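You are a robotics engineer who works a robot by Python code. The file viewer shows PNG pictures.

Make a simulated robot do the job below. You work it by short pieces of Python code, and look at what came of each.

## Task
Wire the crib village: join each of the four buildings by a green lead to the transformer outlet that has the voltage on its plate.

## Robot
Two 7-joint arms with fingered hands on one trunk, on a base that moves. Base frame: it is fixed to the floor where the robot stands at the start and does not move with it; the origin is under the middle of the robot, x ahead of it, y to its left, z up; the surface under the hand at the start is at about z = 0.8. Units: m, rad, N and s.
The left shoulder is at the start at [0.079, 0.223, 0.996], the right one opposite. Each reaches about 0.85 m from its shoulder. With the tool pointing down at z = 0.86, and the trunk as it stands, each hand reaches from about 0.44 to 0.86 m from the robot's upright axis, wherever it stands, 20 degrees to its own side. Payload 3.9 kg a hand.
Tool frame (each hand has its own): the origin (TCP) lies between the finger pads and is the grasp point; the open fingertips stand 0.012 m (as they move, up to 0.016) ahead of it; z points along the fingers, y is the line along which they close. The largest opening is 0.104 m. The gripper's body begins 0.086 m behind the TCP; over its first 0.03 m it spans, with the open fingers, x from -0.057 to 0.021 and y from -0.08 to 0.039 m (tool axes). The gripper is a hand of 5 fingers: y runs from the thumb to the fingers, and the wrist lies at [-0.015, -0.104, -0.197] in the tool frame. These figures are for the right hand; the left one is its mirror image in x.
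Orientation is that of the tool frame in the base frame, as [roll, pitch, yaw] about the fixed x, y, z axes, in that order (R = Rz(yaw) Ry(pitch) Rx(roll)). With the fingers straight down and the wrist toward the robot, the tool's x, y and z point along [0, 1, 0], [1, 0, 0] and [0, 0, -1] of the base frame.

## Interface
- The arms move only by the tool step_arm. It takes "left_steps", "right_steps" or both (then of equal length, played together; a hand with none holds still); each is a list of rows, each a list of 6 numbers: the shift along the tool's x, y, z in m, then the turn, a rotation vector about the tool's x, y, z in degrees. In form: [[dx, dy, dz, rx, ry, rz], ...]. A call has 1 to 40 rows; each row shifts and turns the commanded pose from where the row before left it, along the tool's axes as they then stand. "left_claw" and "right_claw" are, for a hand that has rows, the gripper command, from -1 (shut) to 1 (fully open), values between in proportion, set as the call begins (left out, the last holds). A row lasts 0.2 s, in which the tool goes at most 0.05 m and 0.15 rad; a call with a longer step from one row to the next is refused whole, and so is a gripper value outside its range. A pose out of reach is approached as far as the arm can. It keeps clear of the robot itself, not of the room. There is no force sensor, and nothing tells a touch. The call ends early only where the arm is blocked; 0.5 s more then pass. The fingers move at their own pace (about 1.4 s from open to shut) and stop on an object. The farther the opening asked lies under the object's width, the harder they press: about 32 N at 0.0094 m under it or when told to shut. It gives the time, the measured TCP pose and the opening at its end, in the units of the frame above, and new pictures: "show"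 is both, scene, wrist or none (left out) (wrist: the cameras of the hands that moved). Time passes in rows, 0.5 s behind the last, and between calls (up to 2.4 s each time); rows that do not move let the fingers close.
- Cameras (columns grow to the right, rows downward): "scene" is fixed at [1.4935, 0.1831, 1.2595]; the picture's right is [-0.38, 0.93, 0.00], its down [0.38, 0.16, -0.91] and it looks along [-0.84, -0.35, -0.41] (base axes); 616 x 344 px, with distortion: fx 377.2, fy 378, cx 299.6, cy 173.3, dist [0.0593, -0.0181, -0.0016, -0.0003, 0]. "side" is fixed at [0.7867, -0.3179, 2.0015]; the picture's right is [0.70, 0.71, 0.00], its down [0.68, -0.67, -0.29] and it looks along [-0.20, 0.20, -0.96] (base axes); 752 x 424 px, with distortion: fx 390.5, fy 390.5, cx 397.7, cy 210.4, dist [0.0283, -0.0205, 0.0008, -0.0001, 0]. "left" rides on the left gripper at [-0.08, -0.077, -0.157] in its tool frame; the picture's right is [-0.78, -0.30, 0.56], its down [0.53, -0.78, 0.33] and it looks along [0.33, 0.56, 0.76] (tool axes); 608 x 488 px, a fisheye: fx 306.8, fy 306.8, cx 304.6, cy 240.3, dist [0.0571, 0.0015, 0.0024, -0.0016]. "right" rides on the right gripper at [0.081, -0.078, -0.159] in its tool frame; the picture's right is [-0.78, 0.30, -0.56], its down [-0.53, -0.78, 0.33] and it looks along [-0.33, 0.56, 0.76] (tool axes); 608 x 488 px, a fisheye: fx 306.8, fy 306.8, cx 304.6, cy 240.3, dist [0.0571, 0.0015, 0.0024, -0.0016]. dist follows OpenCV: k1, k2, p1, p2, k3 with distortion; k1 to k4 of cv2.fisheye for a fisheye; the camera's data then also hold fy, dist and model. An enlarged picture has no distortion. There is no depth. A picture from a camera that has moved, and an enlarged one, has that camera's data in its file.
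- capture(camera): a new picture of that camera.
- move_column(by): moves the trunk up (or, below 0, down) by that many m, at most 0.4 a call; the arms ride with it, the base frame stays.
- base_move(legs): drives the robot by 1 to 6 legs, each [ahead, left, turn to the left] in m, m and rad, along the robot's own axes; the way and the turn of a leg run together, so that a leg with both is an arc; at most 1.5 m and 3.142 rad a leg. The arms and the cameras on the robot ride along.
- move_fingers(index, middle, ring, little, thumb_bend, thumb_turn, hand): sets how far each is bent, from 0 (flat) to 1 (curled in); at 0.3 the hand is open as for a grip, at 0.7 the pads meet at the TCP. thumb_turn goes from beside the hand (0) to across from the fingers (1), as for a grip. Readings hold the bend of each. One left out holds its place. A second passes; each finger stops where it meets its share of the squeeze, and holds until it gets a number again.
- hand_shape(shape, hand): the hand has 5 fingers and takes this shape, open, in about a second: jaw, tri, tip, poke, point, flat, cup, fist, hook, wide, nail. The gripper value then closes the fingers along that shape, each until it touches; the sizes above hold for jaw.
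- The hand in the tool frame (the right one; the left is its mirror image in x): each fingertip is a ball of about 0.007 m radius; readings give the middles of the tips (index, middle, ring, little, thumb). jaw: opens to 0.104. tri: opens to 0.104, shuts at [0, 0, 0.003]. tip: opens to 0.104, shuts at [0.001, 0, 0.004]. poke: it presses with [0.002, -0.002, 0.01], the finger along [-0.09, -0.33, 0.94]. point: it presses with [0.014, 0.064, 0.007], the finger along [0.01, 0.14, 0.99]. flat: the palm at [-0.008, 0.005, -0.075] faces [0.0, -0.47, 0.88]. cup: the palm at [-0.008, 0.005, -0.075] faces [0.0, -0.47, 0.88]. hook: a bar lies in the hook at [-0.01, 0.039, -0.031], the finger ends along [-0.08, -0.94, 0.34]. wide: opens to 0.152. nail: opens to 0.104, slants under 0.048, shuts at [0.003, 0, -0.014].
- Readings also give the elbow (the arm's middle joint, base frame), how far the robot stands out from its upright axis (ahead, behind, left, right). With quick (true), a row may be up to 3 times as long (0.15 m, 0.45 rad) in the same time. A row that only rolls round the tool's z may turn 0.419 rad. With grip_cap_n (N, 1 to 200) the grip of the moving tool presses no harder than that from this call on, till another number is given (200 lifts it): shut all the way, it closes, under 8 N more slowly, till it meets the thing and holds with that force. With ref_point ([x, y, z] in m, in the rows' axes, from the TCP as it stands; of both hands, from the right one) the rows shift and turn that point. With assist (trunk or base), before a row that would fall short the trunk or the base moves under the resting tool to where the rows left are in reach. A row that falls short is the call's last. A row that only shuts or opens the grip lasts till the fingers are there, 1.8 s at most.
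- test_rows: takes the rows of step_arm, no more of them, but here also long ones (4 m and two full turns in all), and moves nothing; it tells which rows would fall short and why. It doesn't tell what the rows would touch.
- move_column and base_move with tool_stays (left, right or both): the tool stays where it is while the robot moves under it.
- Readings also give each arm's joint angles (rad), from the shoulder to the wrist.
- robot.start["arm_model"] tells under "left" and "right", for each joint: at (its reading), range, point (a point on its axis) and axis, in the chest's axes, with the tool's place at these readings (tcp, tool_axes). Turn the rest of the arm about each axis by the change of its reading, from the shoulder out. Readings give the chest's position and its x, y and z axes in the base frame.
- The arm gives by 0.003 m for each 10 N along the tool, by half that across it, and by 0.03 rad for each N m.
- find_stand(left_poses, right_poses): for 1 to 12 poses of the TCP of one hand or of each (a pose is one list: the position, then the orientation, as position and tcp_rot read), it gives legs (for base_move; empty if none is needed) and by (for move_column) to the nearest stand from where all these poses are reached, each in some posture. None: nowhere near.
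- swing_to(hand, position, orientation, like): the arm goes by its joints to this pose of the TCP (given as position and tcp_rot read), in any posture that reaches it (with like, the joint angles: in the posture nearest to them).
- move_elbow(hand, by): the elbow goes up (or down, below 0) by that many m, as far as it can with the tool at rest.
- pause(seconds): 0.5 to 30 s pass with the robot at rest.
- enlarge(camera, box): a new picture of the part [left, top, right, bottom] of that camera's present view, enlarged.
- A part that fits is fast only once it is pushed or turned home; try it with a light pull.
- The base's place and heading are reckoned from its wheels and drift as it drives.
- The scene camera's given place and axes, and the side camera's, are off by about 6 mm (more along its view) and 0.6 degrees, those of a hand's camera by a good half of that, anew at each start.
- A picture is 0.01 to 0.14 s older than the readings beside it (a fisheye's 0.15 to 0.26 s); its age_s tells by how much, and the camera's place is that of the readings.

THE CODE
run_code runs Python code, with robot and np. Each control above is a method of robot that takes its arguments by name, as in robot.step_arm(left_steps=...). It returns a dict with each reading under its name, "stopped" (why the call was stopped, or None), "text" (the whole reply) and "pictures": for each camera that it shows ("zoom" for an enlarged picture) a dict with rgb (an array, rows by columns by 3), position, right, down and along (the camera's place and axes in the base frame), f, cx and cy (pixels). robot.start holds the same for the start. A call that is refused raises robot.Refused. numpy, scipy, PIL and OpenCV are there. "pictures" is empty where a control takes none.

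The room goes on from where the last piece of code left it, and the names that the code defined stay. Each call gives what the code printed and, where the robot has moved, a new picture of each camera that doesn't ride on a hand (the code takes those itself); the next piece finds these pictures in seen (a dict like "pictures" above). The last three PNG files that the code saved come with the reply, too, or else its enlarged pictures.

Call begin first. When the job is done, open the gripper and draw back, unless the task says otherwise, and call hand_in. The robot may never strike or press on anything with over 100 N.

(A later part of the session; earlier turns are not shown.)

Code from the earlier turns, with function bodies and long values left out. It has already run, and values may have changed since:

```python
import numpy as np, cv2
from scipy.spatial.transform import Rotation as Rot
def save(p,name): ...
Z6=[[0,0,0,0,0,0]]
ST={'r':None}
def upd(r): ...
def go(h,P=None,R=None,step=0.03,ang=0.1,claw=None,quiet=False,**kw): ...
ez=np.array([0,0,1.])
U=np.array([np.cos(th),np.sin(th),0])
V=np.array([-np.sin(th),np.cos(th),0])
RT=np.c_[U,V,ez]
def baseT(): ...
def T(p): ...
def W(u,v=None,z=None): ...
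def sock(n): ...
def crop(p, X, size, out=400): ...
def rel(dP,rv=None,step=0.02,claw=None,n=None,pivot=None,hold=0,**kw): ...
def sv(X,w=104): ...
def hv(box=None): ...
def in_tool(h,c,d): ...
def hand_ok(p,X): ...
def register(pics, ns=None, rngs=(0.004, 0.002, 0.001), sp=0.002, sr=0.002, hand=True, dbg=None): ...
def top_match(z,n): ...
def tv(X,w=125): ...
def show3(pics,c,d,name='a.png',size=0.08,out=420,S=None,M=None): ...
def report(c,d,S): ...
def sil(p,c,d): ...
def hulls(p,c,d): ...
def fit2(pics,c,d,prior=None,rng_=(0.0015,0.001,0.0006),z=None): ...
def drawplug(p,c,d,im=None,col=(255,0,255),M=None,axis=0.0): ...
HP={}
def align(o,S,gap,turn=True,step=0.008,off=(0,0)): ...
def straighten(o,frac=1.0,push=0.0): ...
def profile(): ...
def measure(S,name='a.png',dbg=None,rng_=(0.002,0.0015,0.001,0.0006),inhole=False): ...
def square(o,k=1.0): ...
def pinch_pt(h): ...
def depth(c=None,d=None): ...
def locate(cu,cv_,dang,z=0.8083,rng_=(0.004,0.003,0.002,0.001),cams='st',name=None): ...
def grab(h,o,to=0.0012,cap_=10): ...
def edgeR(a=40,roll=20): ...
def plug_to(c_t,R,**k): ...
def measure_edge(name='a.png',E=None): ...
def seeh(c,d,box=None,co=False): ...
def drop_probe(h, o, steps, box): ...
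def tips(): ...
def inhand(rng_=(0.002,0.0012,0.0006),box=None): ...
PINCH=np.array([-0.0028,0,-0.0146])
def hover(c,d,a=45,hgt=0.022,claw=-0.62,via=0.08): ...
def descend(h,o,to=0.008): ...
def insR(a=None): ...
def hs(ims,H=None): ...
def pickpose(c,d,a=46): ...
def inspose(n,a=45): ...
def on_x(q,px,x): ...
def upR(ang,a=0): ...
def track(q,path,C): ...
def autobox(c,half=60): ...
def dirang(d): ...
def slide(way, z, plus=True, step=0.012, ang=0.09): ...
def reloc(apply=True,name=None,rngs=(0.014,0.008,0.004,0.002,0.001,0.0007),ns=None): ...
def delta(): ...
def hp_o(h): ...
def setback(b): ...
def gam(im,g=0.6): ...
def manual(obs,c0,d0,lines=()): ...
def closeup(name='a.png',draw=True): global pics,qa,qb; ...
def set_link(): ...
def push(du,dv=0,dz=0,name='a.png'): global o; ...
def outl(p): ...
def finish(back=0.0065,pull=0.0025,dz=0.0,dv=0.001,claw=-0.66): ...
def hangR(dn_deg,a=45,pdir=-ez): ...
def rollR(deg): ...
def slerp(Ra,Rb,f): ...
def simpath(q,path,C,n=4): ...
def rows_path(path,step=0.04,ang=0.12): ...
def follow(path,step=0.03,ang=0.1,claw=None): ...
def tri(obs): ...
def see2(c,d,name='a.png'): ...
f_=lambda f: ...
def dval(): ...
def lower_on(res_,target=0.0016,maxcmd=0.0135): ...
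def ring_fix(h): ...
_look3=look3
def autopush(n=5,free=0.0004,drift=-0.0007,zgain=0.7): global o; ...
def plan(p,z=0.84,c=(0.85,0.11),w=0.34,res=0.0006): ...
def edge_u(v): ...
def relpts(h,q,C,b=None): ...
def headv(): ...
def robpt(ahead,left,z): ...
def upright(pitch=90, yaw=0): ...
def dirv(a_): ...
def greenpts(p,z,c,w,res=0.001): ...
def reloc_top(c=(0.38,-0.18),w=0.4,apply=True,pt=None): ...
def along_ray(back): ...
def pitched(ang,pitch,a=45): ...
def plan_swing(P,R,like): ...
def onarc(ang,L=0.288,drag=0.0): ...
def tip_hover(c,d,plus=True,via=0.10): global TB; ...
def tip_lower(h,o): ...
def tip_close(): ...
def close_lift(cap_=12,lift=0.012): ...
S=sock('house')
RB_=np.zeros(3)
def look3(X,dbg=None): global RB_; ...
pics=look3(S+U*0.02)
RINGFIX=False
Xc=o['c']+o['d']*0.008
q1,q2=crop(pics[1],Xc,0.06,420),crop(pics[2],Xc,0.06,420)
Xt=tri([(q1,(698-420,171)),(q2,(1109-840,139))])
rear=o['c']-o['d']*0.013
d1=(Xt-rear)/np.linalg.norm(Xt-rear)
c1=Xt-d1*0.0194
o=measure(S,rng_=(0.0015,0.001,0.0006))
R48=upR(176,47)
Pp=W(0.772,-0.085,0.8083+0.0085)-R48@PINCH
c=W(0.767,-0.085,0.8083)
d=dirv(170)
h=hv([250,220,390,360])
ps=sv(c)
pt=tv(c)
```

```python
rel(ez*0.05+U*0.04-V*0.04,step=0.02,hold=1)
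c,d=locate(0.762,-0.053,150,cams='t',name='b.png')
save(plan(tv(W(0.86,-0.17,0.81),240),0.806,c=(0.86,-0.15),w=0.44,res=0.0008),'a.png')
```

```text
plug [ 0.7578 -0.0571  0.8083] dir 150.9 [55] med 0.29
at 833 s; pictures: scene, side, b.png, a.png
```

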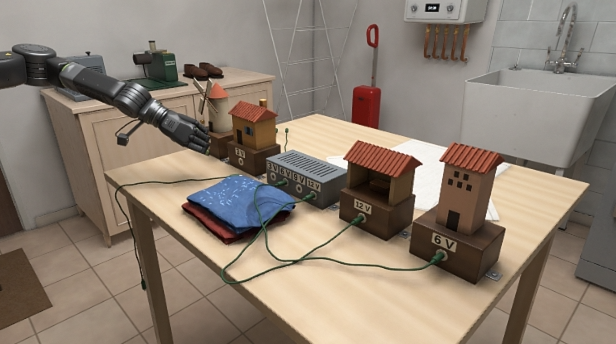

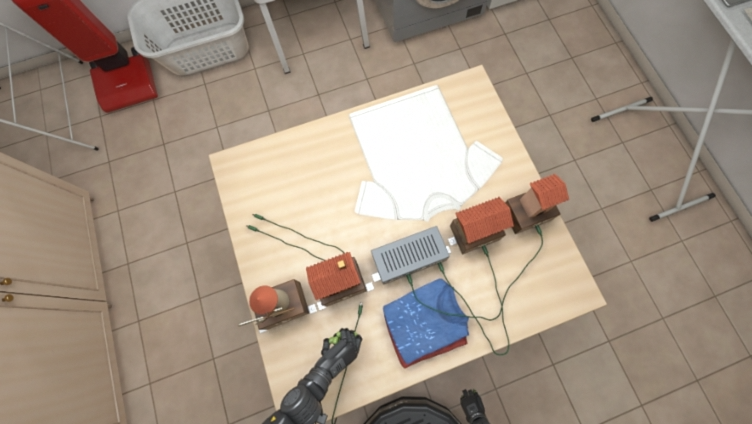

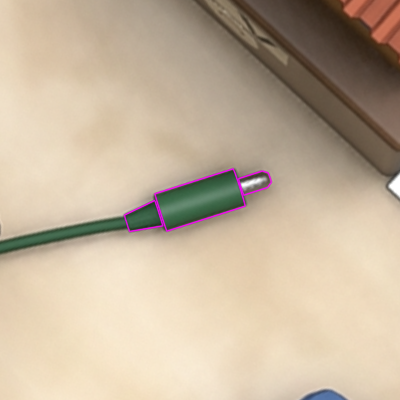

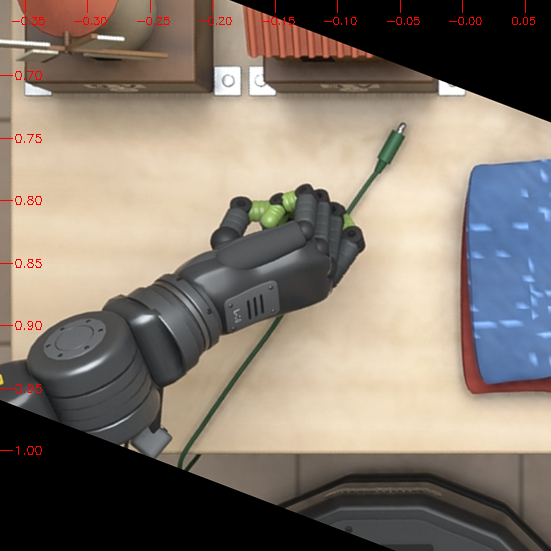

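```python
res_=hover(c,d,46,via=0.05)
if res_:
    h=lower_on(res_,target=0.001); Pt,Rt=h['tool']
    save(hs([drawplug(h,Pt+Rt@HP['c'],Rt@HP['d']),tv(c,125),sv(c+ez*0.02,104)],400),'a.png')
```

```text
left at [ 0.6446 -0.375   0.8486] err [ 1.9778  1.6261 -1.5814] ang [-0.2   0.17 -0.04] w 0.02 q [1.487, 0.323, -1.532, 1.161, 2.079, -0.665, -1.89]
left at [ 0.6417 -0.3779  0.8233] err [-0.9222 -1.2739  1.1186] ang [ 0.01 -0.28 -0.09] w 0.02 q [1.431, 0.312, -1.525, 1.122, 2.096, -0.653, -1.957]
apparent shift [-1.8 -1.5 -1.7] [22] pinch off [-6.8  1.  25.1]
pinch off [-6.2  0.5  7.9] [19]
  cmd 3.0 got 3.5 side [-0.4  1.  -0.4] [18] z 0.8028
  cmd 1.7 got 0.8 side [ 0.  -0.1  0. ] [17] z 0.8025
  cmd 1.3 got 1.2 side [ 0. -0.  0.] [16] z 0.8011
  cmd 1.1 got 1.1 side [ 0.1 -0.1  0.1] [17] z 0.8002
  cmd 1.0 got 0.0 side [ 0.1 -0.1  0.1] [18] z 0.8006
delta 1.3 back 5.1 side -0.5 cmd 0.008033966406273884
at 841 s; pictures: scene, side, a.png
```

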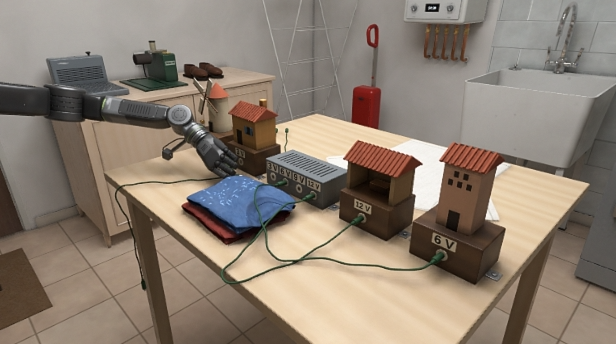

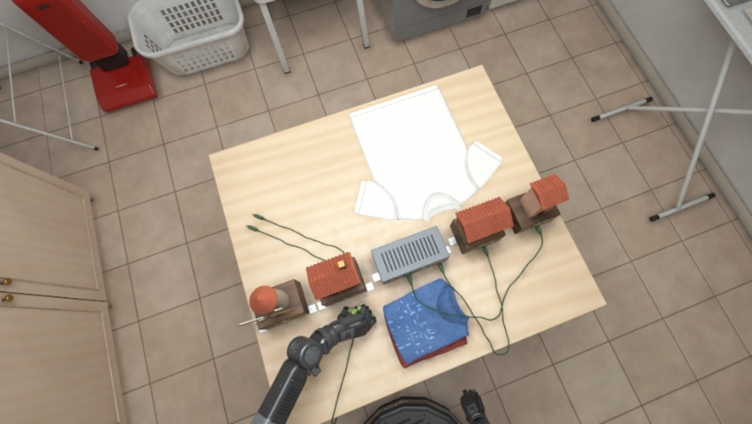

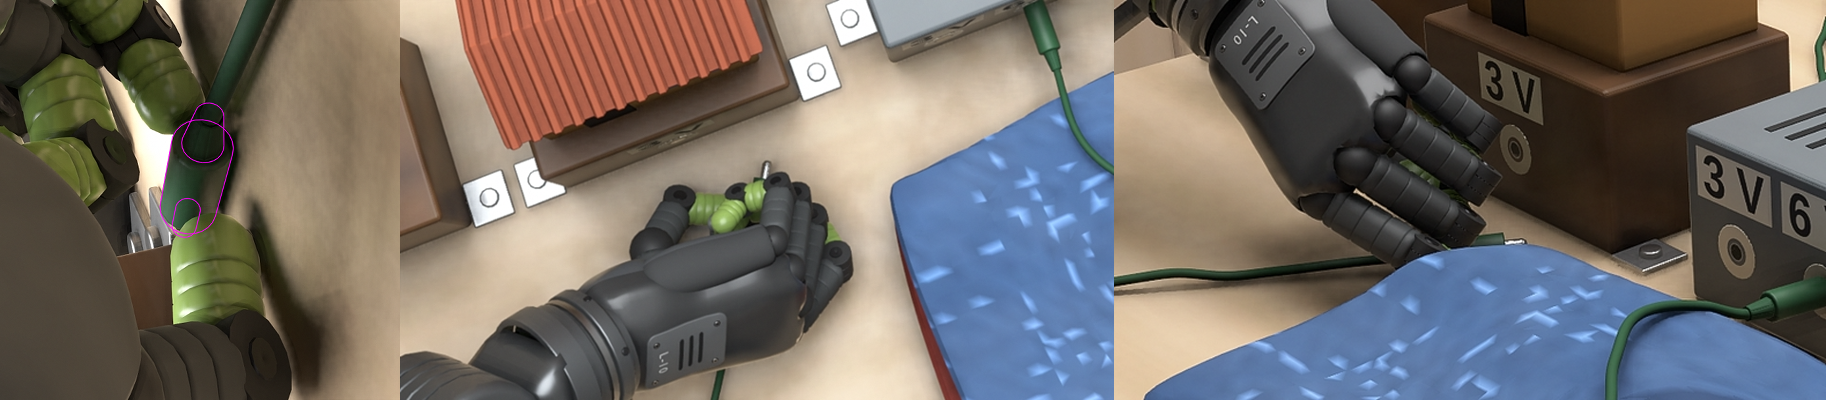

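```python
def measure2(S,name='a.png',inhole=False,free=0.0005,tilts=(-4,0,4,8),yaws=(0,4)):
    pics=look3(S+U*0.02); Pt,Rt=pics[0]['tool']; best=None; pv=HP['c']-HP['d']*0.006
    for tl in tilts:
      for yw in yaws:
        n_=np.array([HP['d'][2],0,-HP['d'][0]]); Ry=Rot.from_rotvec(np.array([0,np.radians(tl),0])+n_*np.radians(yw)).as_matrix(); c0,d0=Pt+Rt@(pv+Ry@(HP['c']-pv)),Rt@Ry@HP['d']
        def prior(cc,dd):
            r=[(cc-dd*0.006-(Pt+Rt@pv))/0.0012,(dd-d0)/0.08]
            if inhole: m=cc+dd*(((S-cc)@U)/(dd@U))-S; r.append([m@V/0.0002,m[2]/0.0002])
            return np.concatenate(r)
        o=fit2(pics,c0,d0,prior=prior,rng_=(0.0018,0.001,0.0006),free=free); sc=o['n'][0]+1.5*(o['n'][1]+o['n'][2])-6*o['med']
        if best is None or sc>best[0]: best=(sc,o)
    o=best[1]; pics=list(pics); pics[0]=o['pics'][0]; ct,dt_=in_tool(pics[0],o['c'],o['d'])
    print(' n',o['n'],'med %.2f'%o['med'],'cam',(o['sh']@RT*1000).round(1),'in tool',(ct*1000).round(1),dt_.round(3),'w',ST['r']['left_grip_width'],'tcp',(T(pics[0]['tool'][0])*1000).round(1))
    HP.update(c=ct,d=dt_,o=o,pics=pics); o['e']=report(o['c'],o['d'],S); print(delta())
    if name: show3(pics,o['c'],o['d'],name,S=S,M=o['M'],size=0.06)
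    return o
def close_full(lift=0.012):
    r=upd(robot.step_arm(left_steps=Z6,left_claw=-1,grip_cap_n=5)); r=upd(robot.pause(seconds=0.6))
    r=upd(robot.step_arm(left_steps=Z6,left_claw=-1,grip_cap_n=200)); print('closed',r['left_grip_width'],np.array(r['left_fingertips'])[[0,4]].tolist())
    r=rel([0,0,lift],step=0.006); h,o=inhand(); print(delta()); setback(0.006); return h,o
h,o=close_full()
if ST['r']['left_grip_width']>0.004:
    plug_to(S+U*0.042+ez*0.001,insR(44.5),step=0.012,ang=0.1,quiet=True)
    plug_to(S+U*0.030,insR(44.5),step=0.008,quiet=True)
    o=measure2(S,name='b.png')
    if np.abs(o['e'][1:]).max()<5 and o['e'][0]>3:
        align(o,S,0.0025,turn=False,step=0.004); o=measure2(S,tilts=(0,3),yaws=(0,))
```

```text
closed 0.0063 [[-0.0041, 0.01, -0.0126], [-0.0012, -0.0113, -0.0146]]
in hand [ 0.5 -0.8 -9.7] [0.723 0.001 0.691] a 44 delta -0.0 sep 20.8 [3] w 0.0047
delta -0.0 back 5.6 side -0.4
reg shift [ 2.   0.9 -0.9] rot [-0.03 -0.03 -0.1 ] n [257, 0] inl 253 med 0.32
 n [7, 1, 7] med 0.41 cam [-0.1 -0.4 -0.2] in tool [  2.4  -2.1 -10.4] [ 0.879 -0.058  0.472] w 0.0046 tcp [741.1 -83.6 822.8]
tip rel socket (u,v,z) mm [10.46 -1.95  7.16]  yaw 3.3 pitch 16.0
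delta 0.5 back 7.7 side 0.0
at 847 s; pictures: scene, side, b.png
```

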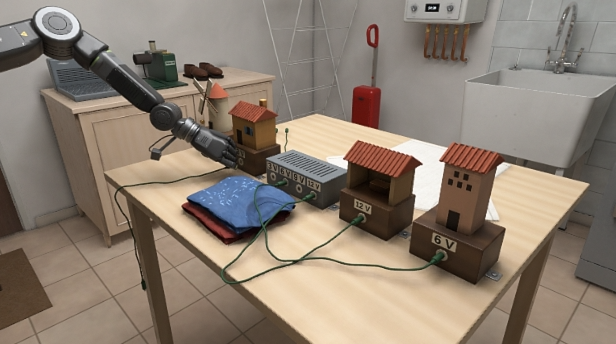

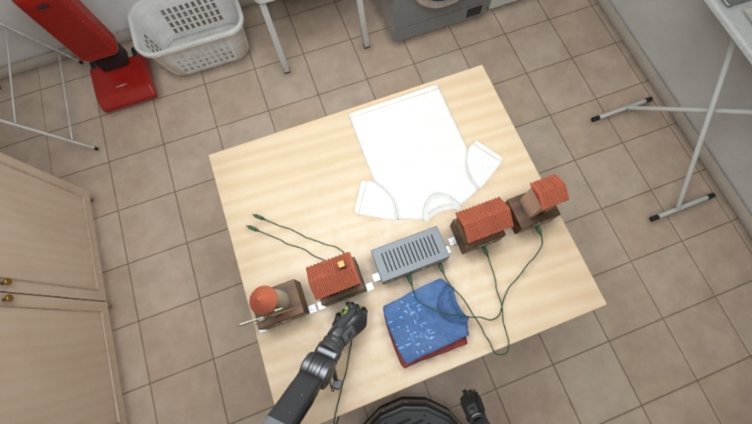

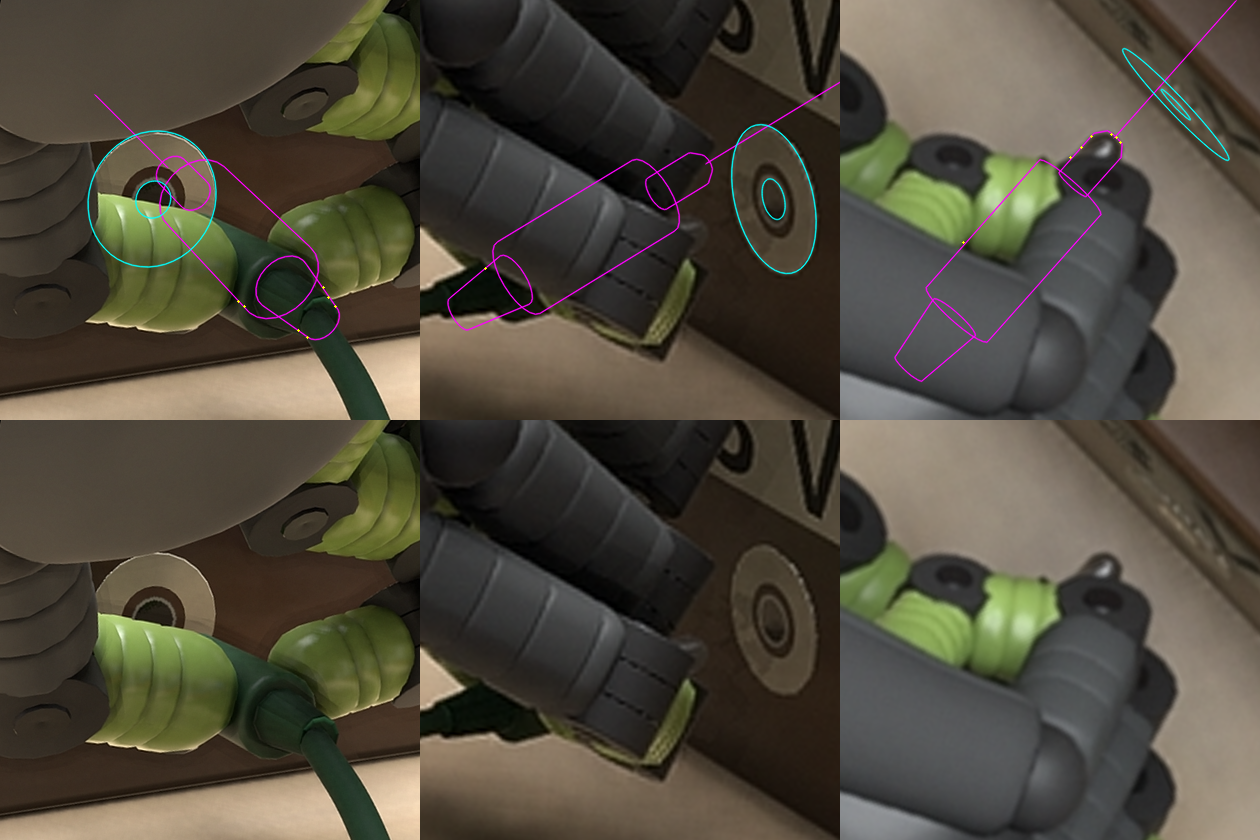

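```python
HP['c'],HP['d']=np.array([-0.0018,-0.0028,-0.0072]),np.array([0.72,-0.03,0.693])
o=measure2(S,name='b.png',tilts=(-3,0,3),yaws=(0,))
if np.abs(o['e'][1:]).max()<7 and o['e'][0]>3 and sum(o['n'])>24:
    align(o,S,0.0025,turn=False,step=0.004); o=measure2(S,tilts=(0,3),yaws=(0,))
```

```text
reg shift [ 2.   0.9 -0.8] rot [-0.03 -0.03 -0.1 ] n [263, 0] inl 255 med 0.33
 n [16, 4, 7] med 0.47 cam [-0.3 -0.1  0.5] in tool [-0.8 -3.5 -7. ] [ 0.719 -0.05   0.693] w 0.0046 tcp [740.9 -83.2 823.5]
tip rel socket (u,v,z) mm [ 9.37 -2.75 -2.75]  yaw 2.7 pitch 0.3
delta 3.1 back 7.7 side 1.4
reg shift [ 0.5  0.3 -0.8] rot [-0.08 -0.03 -0.03] n [270, 0] inl 265 med 0.33
 n [18, 1, 6] med 0.19 cam [-0.1  0.   0.3] in tool [-1.9 -3.1 -7.7] [ 0.724 -0.021  0.69 ] w 0.0047 tcp [731.8 -80.7 826. ]
tip rel socket (u,v,z) mm [ 1.59  0.66 -0.3 ]  yaw 1.1 pitch 0.7
delta 3.4 back 6.3 side 1.0
at 849 s; pictures: scene, side, b.png, a.png
```

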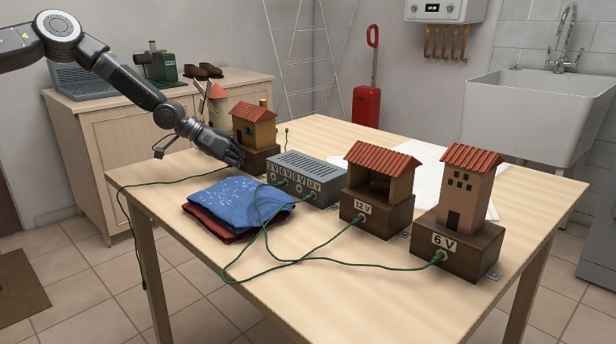

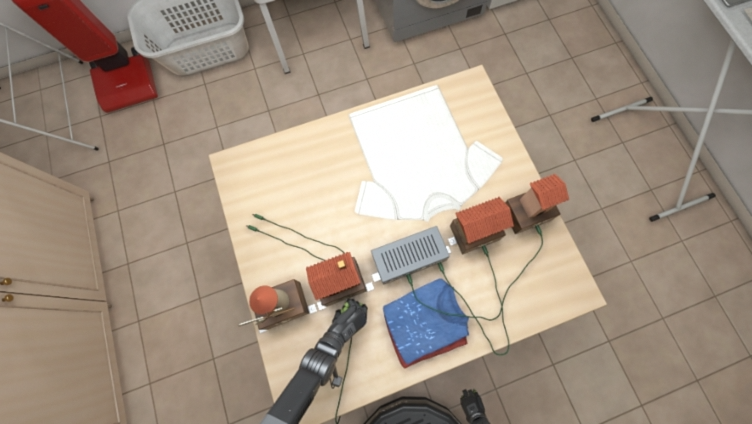

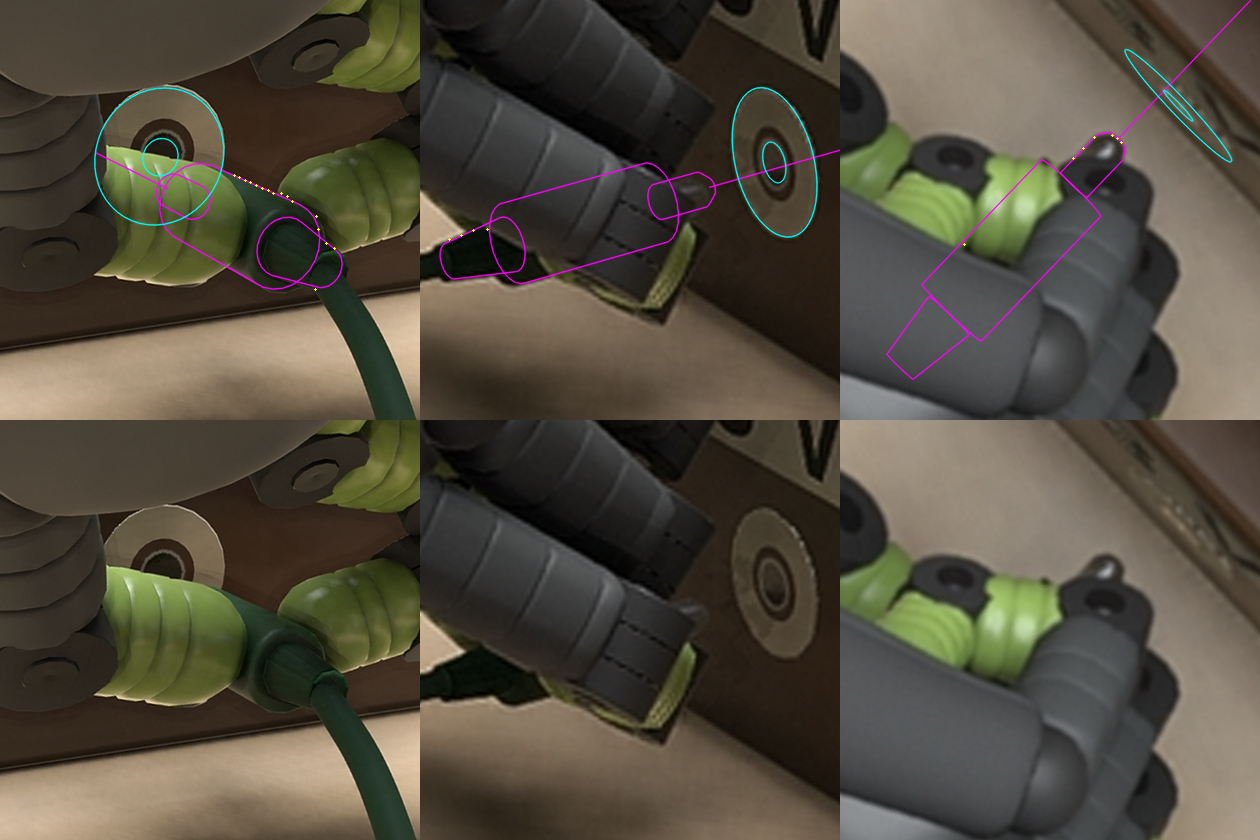

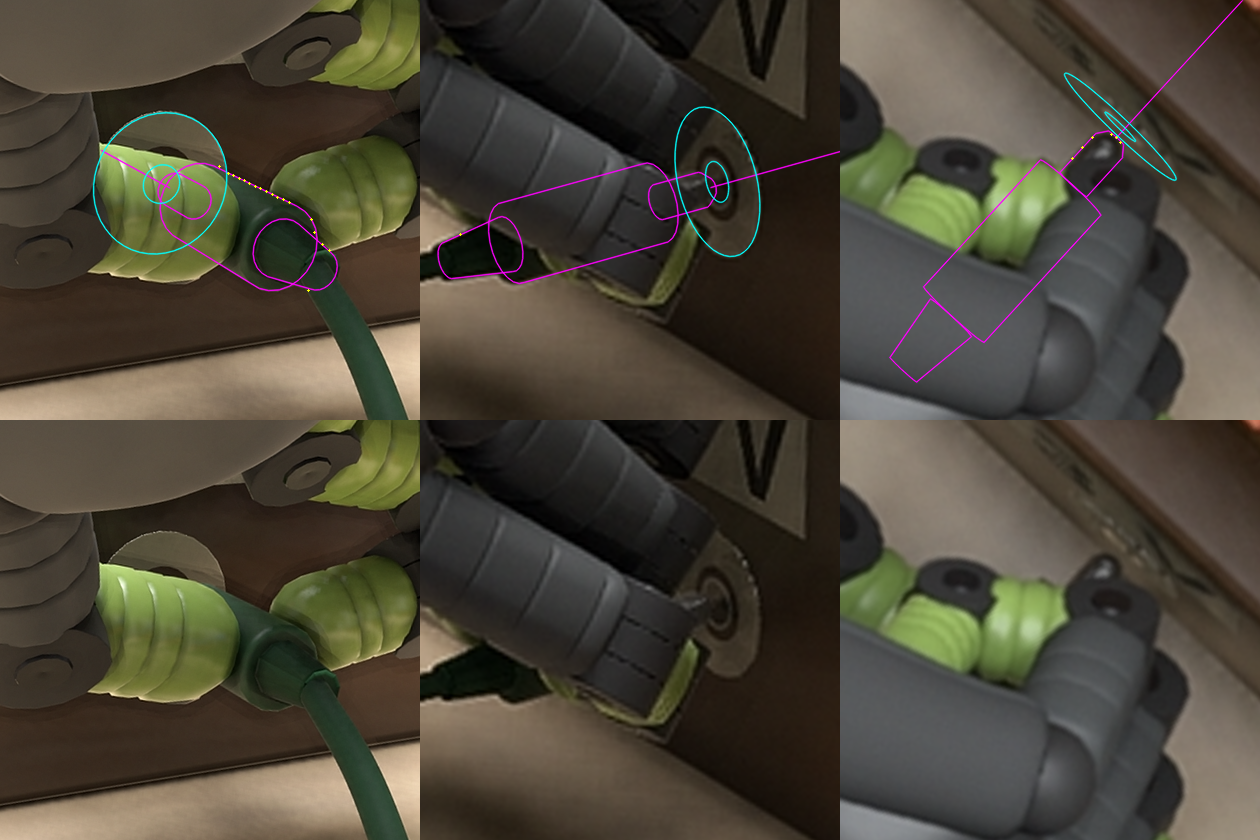

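```python
import inspect
print(baseT())
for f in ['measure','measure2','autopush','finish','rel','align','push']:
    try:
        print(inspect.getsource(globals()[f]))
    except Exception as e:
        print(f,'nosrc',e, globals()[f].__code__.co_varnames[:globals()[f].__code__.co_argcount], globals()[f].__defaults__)
print(S, T(S), RB_)
```

```text
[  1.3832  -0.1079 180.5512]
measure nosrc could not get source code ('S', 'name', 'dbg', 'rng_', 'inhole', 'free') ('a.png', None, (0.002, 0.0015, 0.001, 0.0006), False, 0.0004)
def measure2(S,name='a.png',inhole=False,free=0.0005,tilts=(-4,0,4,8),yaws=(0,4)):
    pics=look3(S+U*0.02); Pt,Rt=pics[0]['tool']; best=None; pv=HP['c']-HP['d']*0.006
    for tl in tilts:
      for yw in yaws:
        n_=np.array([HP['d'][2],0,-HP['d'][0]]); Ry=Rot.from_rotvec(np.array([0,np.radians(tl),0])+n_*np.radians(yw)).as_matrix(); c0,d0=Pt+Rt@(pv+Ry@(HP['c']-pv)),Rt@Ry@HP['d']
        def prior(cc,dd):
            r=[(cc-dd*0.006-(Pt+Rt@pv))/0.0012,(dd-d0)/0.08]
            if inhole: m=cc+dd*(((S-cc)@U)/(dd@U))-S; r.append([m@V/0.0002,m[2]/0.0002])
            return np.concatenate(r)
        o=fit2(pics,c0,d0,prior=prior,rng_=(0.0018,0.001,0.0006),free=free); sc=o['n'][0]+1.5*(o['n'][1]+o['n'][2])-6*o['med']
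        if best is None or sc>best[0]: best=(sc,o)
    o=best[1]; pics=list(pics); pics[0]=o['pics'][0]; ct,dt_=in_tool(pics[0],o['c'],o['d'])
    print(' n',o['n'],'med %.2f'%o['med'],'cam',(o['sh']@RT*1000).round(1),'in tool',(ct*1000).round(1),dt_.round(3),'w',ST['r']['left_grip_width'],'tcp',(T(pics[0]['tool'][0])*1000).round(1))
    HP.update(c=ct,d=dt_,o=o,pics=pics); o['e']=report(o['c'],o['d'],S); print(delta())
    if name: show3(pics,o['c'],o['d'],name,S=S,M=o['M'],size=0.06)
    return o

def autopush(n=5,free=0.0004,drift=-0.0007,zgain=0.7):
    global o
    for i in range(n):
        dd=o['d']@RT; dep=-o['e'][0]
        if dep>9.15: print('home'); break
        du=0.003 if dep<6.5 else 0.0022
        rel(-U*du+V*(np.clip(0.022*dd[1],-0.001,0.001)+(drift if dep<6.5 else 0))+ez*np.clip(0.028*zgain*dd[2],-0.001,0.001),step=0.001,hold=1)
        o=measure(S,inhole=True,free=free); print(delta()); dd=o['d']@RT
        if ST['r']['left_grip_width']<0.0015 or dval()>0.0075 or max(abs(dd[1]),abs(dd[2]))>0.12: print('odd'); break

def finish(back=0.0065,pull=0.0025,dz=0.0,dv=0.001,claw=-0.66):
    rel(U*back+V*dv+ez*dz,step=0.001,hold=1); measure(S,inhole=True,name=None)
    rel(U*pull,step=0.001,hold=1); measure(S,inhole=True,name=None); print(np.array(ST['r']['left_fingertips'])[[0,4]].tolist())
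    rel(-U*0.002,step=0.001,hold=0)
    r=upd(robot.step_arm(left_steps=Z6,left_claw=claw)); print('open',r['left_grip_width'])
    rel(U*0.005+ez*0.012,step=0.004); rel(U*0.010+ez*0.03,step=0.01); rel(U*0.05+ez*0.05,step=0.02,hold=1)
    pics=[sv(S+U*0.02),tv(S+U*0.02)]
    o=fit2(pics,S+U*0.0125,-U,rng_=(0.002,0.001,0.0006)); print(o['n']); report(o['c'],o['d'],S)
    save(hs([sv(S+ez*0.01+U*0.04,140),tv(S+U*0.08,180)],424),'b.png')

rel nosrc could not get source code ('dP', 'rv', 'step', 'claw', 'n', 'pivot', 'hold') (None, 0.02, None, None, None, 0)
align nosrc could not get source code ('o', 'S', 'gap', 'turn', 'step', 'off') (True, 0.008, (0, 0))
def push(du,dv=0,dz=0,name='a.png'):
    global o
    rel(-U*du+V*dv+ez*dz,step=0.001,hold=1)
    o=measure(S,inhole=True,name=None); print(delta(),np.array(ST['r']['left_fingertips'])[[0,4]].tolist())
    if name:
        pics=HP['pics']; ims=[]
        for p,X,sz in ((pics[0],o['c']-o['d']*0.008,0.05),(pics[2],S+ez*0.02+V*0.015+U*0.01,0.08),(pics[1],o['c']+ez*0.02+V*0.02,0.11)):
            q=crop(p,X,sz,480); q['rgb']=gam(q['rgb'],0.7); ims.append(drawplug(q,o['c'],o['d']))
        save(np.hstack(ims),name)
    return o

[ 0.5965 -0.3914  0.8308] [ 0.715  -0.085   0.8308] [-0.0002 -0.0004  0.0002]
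at 849 s; pictures: none, as the robot has not moved
```

```python
rel(-U*0.005-V*0.0008,step=0.001,hold=1)
o=measure(S,inhole=True); print(delta())
```

```text
reg shift [ 0.3  0.  -0.4] rot [-0.03 -0.01 -0.02] n [284, 0] inl 278 med 0.29
 n [0, 0, 2] med 0.17 cam [0. 0. 0.] in tool [-1.9 -2.8 -7.8] [ 0.726 -0.028  0.687] w 0.0002 tcp [727.4 -81.7 826.2]
tip rel socket (u,v,z) mm [-2.85 -0.02  0.04]  yaw 1.5 pitch 0.9
delta 5.1 back 7.1 side 1.2
at 852 s; pictures: scene, side, a.png
```

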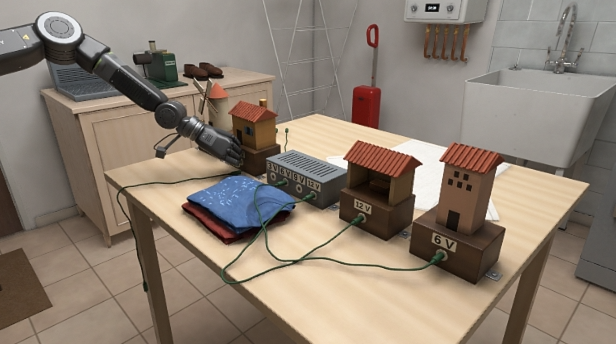

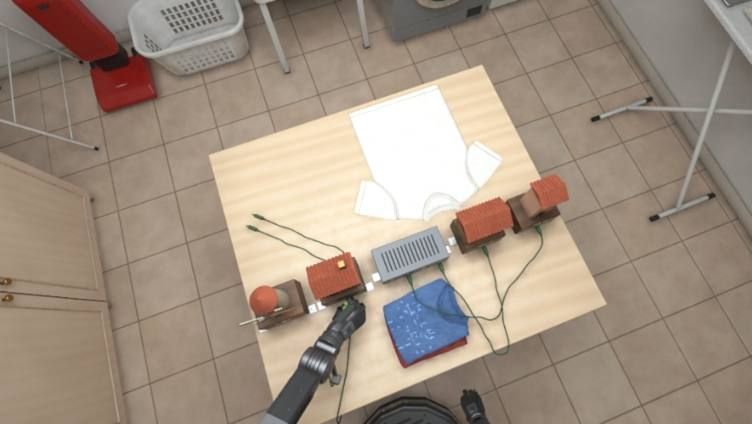

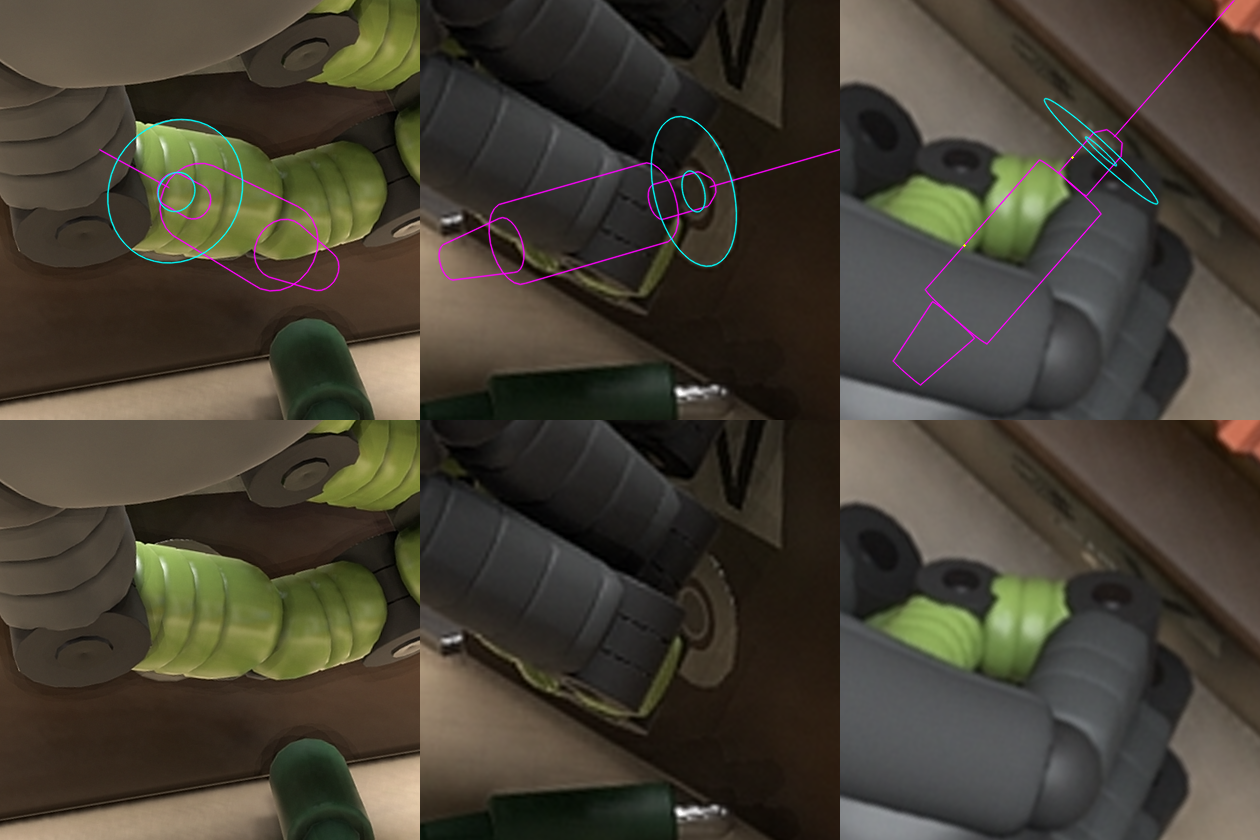

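```python
p1=sv(W(0.75,-0.09,0.81),100); p2=tv(W(0.85,-0.15,0.81),200); p3=sv(W(0.95,-0.2,0.7),300)
save(hs([p1,p2,p3],500),'a.png')
print(T(np.array(ST['r']['left_position'])) if 'left_position' in ST['r'] else list(ST['r'].keys()))
```

```text
[ 0.7269 -0.0817  0.8254]
at 852 s; pictures: none, as the robot has not moved
```

```python
import os
print(os.getcwd(), os.path.getmtime('a.png'))
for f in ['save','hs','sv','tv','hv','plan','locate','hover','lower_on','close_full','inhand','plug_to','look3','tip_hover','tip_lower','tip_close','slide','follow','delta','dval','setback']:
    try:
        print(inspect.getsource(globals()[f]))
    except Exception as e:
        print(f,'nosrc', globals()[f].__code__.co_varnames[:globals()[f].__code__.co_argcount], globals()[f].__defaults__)
im=hs([p1,p2,p3],500); print(im.shape)
save(im,'b.png')
```

```text
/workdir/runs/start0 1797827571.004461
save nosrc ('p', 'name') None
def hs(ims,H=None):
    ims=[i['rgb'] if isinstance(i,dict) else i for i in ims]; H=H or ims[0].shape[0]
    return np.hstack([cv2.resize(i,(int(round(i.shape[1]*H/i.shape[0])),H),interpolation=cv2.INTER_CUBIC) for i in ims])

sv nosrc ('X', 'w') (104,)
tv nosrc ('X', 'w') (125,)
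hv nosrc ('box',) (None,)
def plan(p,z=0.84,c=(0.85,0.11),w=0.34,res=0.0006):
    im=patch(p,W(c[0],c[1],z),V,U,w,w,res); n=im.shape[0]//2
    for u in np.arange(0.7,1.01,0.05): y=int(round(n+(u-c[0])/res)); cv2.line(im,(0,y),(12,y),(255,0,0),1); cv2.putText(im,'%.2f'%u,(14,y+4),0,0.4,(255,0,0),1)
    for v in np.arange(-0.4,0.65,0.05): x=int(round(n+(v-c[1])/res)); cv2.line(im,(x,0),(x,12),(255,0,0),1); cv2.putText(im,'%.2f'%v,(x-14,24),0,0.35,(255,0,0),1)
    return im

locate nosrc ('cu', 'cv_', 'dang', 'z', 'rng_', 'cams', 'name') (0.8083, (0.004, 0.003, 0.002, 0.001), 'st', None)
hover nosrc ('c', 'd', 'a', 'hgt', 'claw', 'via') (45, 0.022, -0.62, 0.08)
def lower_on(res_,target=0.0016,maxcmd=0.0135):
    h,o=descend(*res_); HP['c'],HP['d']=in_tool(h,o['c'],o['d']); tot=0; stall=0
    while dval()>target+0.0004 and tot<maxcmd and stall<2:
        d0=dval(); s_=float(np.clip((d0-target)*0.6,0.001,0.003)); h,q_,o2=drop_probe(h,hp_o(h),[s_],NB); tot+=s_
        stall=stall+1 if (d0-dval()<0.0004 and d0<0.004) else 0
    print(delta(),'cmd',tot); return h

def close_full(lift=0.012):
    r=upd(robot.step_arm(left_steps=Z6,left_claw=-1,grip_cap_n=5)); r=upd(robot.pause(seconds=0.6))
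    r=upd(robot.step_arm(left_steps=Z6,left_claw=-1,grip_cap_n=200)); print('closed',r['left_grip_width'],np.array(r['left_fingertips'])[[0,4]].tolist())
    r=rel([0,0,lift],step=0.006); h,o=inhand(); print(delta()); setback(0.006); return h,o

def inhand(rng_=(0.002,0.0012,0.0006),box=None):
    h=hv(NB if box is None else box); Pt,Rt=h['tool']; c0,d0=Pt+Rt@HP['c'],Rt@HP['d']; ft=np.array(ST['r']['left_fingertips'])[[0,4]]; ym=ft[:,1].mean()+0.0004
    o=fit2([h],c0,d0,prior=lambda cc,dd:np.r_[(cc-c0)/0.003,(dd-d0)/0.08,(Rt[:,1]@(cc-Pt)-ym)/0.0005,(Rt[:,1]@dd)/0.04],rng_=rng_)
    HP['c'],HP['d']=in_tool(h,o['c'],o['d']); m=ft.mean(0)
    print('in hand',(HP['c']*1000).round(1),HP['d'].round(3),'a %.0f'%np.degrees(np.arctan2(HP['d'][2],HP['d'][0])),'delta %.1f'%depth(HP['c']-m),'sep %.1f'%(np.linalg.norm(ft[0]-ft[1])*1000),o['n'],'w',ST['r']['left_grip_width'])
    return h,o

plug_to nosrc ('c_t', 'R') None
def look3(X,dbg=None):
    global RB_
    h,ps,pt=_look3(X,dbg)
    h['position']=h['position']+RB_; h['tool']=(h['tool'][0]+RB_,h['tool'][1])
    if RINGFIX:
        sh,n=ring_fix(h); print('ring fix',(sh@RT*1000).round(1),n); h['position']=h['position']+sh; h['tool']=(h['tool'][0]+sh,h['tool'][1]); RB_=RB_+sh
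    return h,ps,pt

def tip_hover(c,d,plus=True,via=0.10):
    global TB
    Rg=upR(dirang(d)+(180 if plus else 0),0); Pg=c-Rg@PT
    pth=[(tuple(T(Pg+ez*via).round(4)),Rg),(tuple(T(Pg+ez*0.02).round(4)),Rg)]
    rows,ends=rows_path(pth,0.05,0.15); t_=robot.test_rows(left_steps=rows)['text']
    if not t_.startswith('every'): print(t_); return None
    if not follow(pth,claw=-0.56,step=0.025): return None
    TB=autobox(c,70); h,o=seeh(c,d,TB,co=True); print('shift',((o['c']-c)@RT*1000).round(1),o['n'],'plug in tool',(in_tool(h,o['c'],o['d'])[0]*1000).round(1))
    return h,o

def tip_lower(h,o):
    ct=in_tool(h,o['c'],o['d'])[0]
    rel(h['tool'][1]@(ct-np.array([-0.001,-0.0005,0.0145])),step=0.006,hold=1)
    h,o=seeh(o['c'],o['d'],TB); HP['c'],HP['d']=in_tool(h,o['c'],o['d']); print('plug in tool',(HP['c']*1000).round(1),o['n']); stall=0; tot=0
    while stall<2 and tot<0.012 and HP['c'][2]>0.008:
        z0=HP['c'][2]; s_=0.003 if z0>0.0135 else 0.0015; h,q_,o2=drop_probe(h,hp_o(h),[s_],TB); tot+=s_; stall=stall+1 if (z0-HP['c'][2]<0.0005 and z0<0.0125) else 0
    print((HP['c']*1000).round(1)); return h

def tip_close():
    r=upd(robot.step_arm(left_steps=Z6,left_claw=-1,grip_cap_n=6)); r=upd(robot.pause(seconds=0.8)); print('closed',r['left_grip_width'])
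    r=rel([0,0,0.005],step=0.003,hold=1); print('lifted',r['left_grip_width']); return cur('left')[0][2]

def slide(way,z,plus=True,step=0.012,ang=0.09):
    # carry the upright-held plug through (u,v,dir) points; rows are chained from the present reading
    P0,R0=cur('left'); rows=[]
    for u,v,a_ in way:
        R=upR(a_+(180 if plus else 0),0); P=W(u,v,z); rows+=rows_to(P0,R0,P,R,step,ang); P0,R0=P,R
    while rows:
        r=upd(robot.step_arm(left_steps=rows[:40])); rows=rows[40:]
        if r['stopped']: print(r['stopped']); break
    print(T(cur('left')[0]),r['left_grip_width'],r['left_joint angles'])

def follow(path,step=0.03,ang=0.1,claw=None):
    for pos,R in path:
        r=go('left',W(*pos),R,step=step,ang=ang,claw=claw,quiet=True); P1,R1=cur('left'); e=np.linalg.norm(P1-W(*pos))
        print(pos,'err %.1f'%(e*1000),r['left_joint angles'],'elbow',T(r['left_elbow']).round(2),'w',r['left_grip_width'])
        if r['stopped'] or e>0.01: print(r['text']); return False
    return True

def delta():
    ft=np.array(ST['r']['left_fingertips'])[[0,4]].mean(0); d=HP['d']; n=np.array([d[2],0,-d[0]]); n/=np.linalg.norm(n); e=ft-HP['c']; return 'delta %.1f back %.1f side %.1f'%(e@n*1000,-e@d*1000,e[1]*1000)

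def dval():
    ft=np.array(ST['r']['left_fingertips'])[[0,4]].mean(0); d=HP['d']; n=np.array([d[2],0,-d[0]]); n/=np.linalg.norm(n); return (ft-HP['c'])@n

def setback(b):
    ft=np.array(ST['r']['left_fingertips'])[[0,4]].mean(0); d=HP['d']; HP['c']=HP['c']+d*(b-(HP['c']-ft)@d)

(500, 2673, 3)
at 852 s; pictures: none, as the robot has not moved
```

View /workdir/runs/start0/b.png

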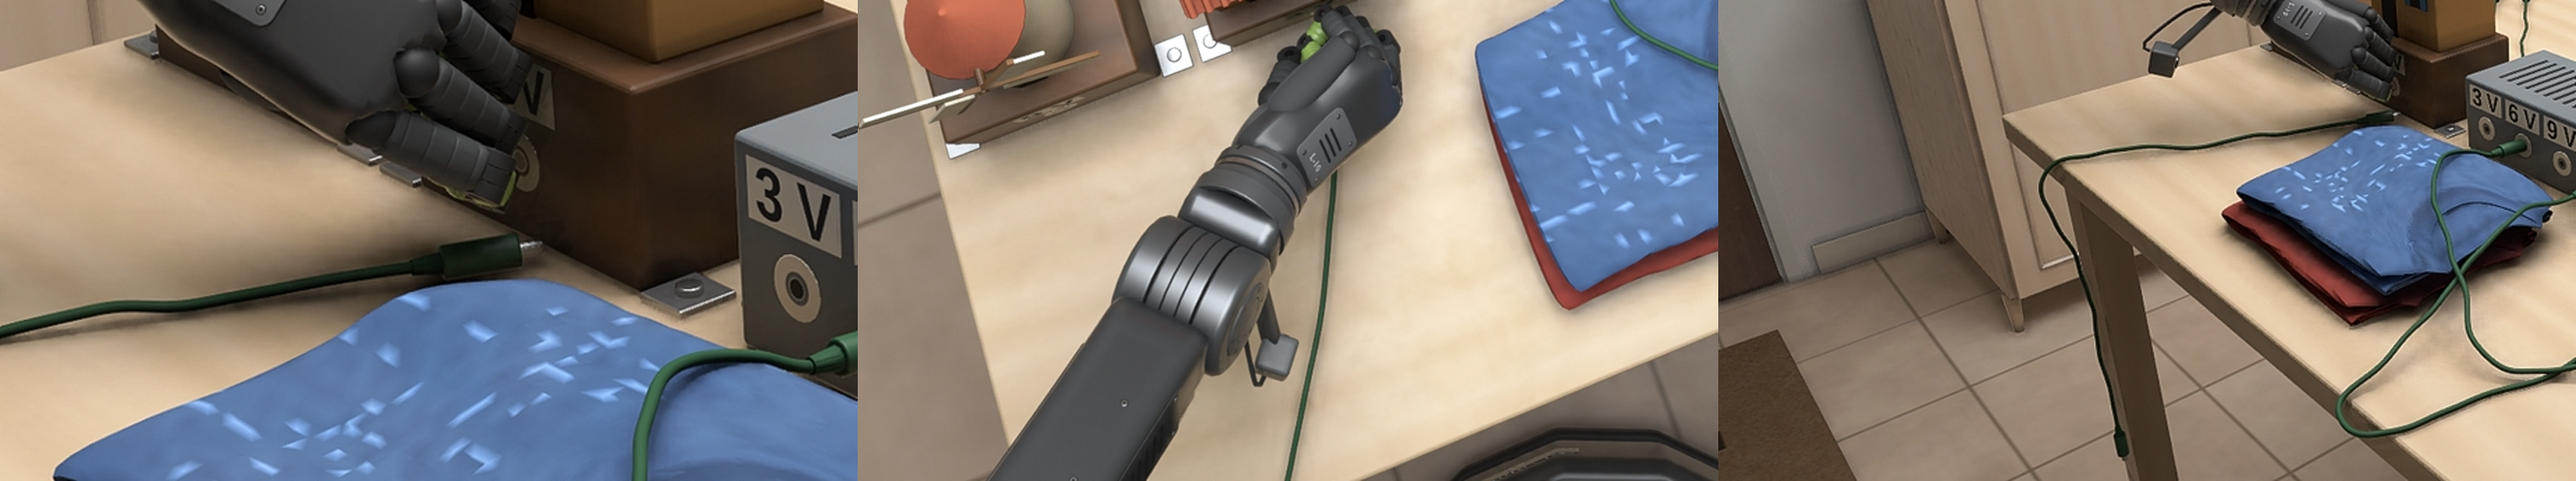

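```python
r=rel(U*0.012+ez*0.01,step=0.008,claw=-0.62); r=rel(U*0.05+ez*0.06,step=0.03,hold=1)
p1=sv(W(0.74,-0.085,0.81),80); p2=tv(W(0.75,-0.09,0.81),100)
save(hs([p1,plan(p2,0.808,(0.76,-0.085),0.14,0.0003)],460),'b.png')
c,d=locate(0.745,-0.083,170,cams='s',name='a.png') if False else (None,None)
```

```text
at 854 s; pictures: scene, side, b.png
```

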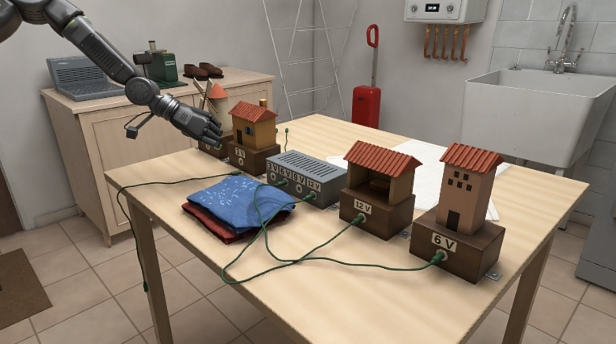

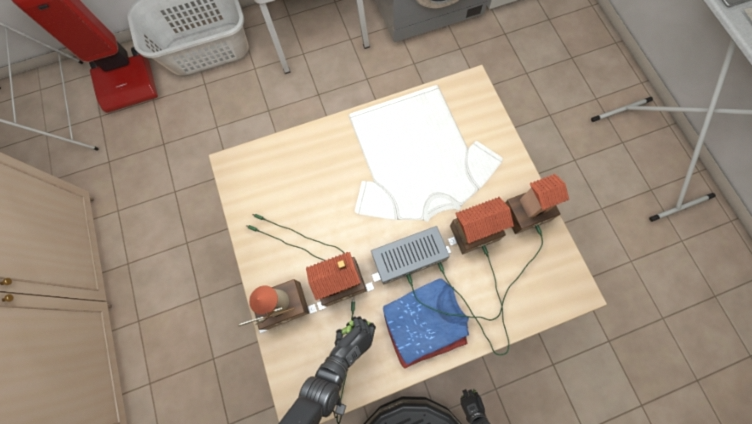

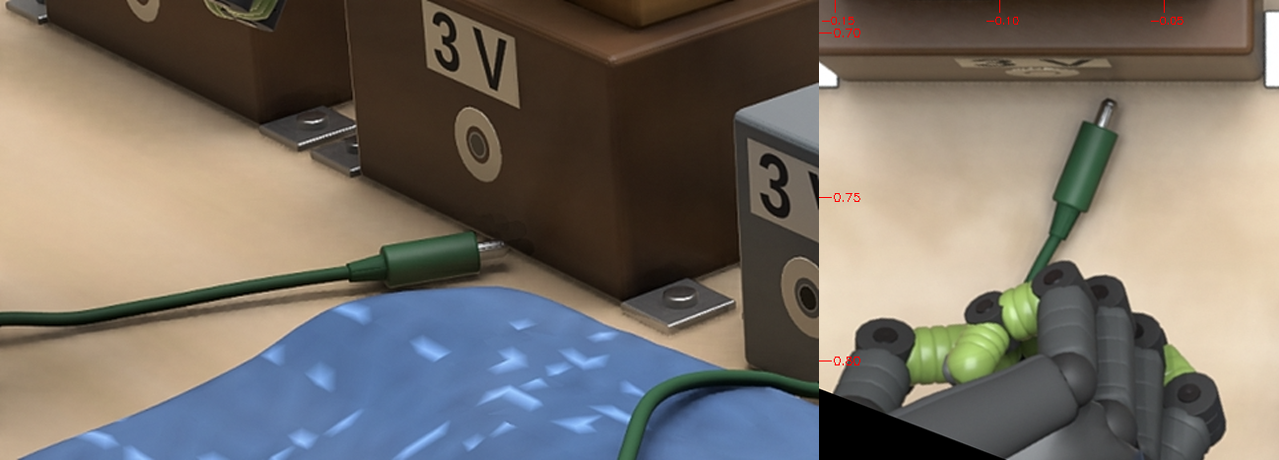

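```python
c,d=locate(0.741,-0.0738,161,cams='st',name='a.png'); print(T(c),dirang(d))
res_=hover(c,d,46,via=0.04)
```

```text
plug [ 0.7408 -0.0741  0.8071] dir 158.2 [27, 52] med 0.32
[ 0.7408 -0.0741  0.8071] 158.19593538597937
left at [ 0.621  -0.389   0.8386] err [ 1.1132 -2.4477 -0.3359] ang [-0.14  0.06 -0.36] w 0.0201 q [1.607, 0.339, -1.792, 1.176, 2.309, -0.464, -1.909]
left at [ 0.6195 -0.386   0.821 ] err [-0.3868  0.5523  0.0641] ang [-0.19  0.12  0.13] w 0.0201 q [1.581, 0.318, -1.81, 1.143, 2.344, -0.442, -1.955]
apparent shift [-0.8 -0.5 -0.3] [22] pinch off [-6.   1.2 22.9]
at 857 s; pictures: scene, side, a.png
```

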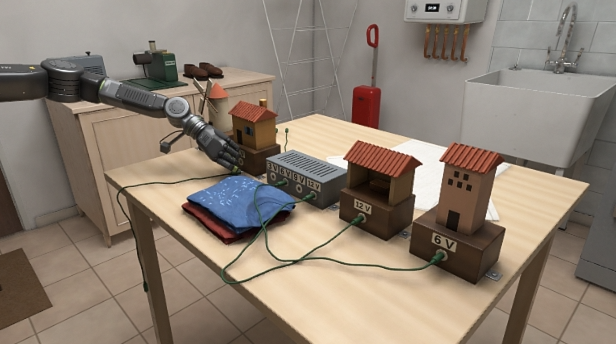

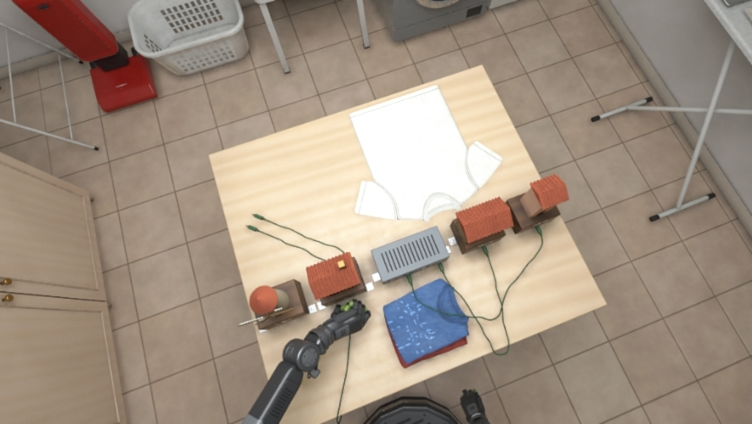

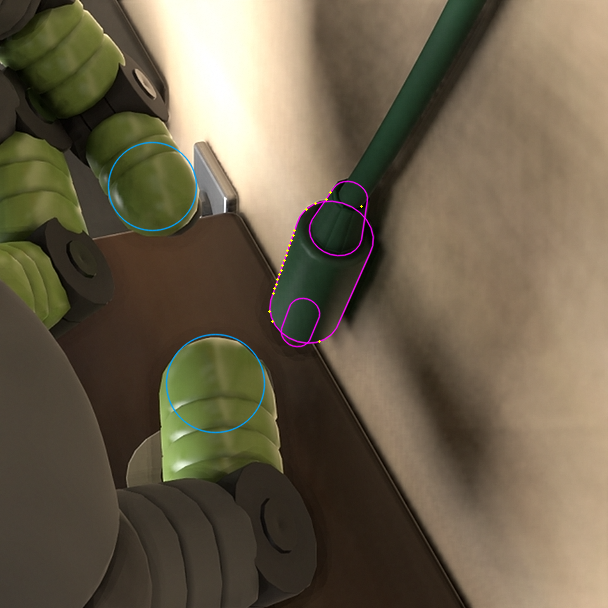

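```python
h=lower_on(res_)
print(ST['r']['left_joint angles'], np.array(ST['r']['left_fingertips'])[[0,4]].tolist())
p1=sv(W(0.74,-0.075,0.82),80); p2=tv(W(0.75,-0.075,0.82),80)
save(hs([p1,p2],400),'b.png')
```

```text
pinch off [-6.   0.3  9.5] [21]
  cmd 3.0 got 4.5 side [ 0.1 -0.3  0.1] [20] z 0.8029
  cmd 2.1 got 1.7 side [-0.   0.1 -0. ] [20] z 0.8010
  cmd 1.1 got 0.2 side [-0.   0.1 -0. ] [19] z 0.8000
  cmd 1.0 got 1.1 side [ 0.  -0.1  0. ] [20] z 0.7995
  cmd 1.0 got 0.4 side [-0.   0.1 -0. ] [18] z 0.8012
  cmd 1.0 got -0.4 side [ 0.1 -0.3  0.1] [18] z 0.8015
  cmd 1.0 got 0.0 side [-0.1  0.2 -0.1] [17] z 0.8015
delta 2.4 back 6.3 side -0.0 cmd 0.010143781994542172
[1.518, 0.307, -1.772, 1.101, 2.328, -0.449, -2.0] [[-0.0026, 0.0169, -0.0143], [-0.0025, -0.0179, -0.0154]]
at 863 s; pictures: scene, side, b.png
```

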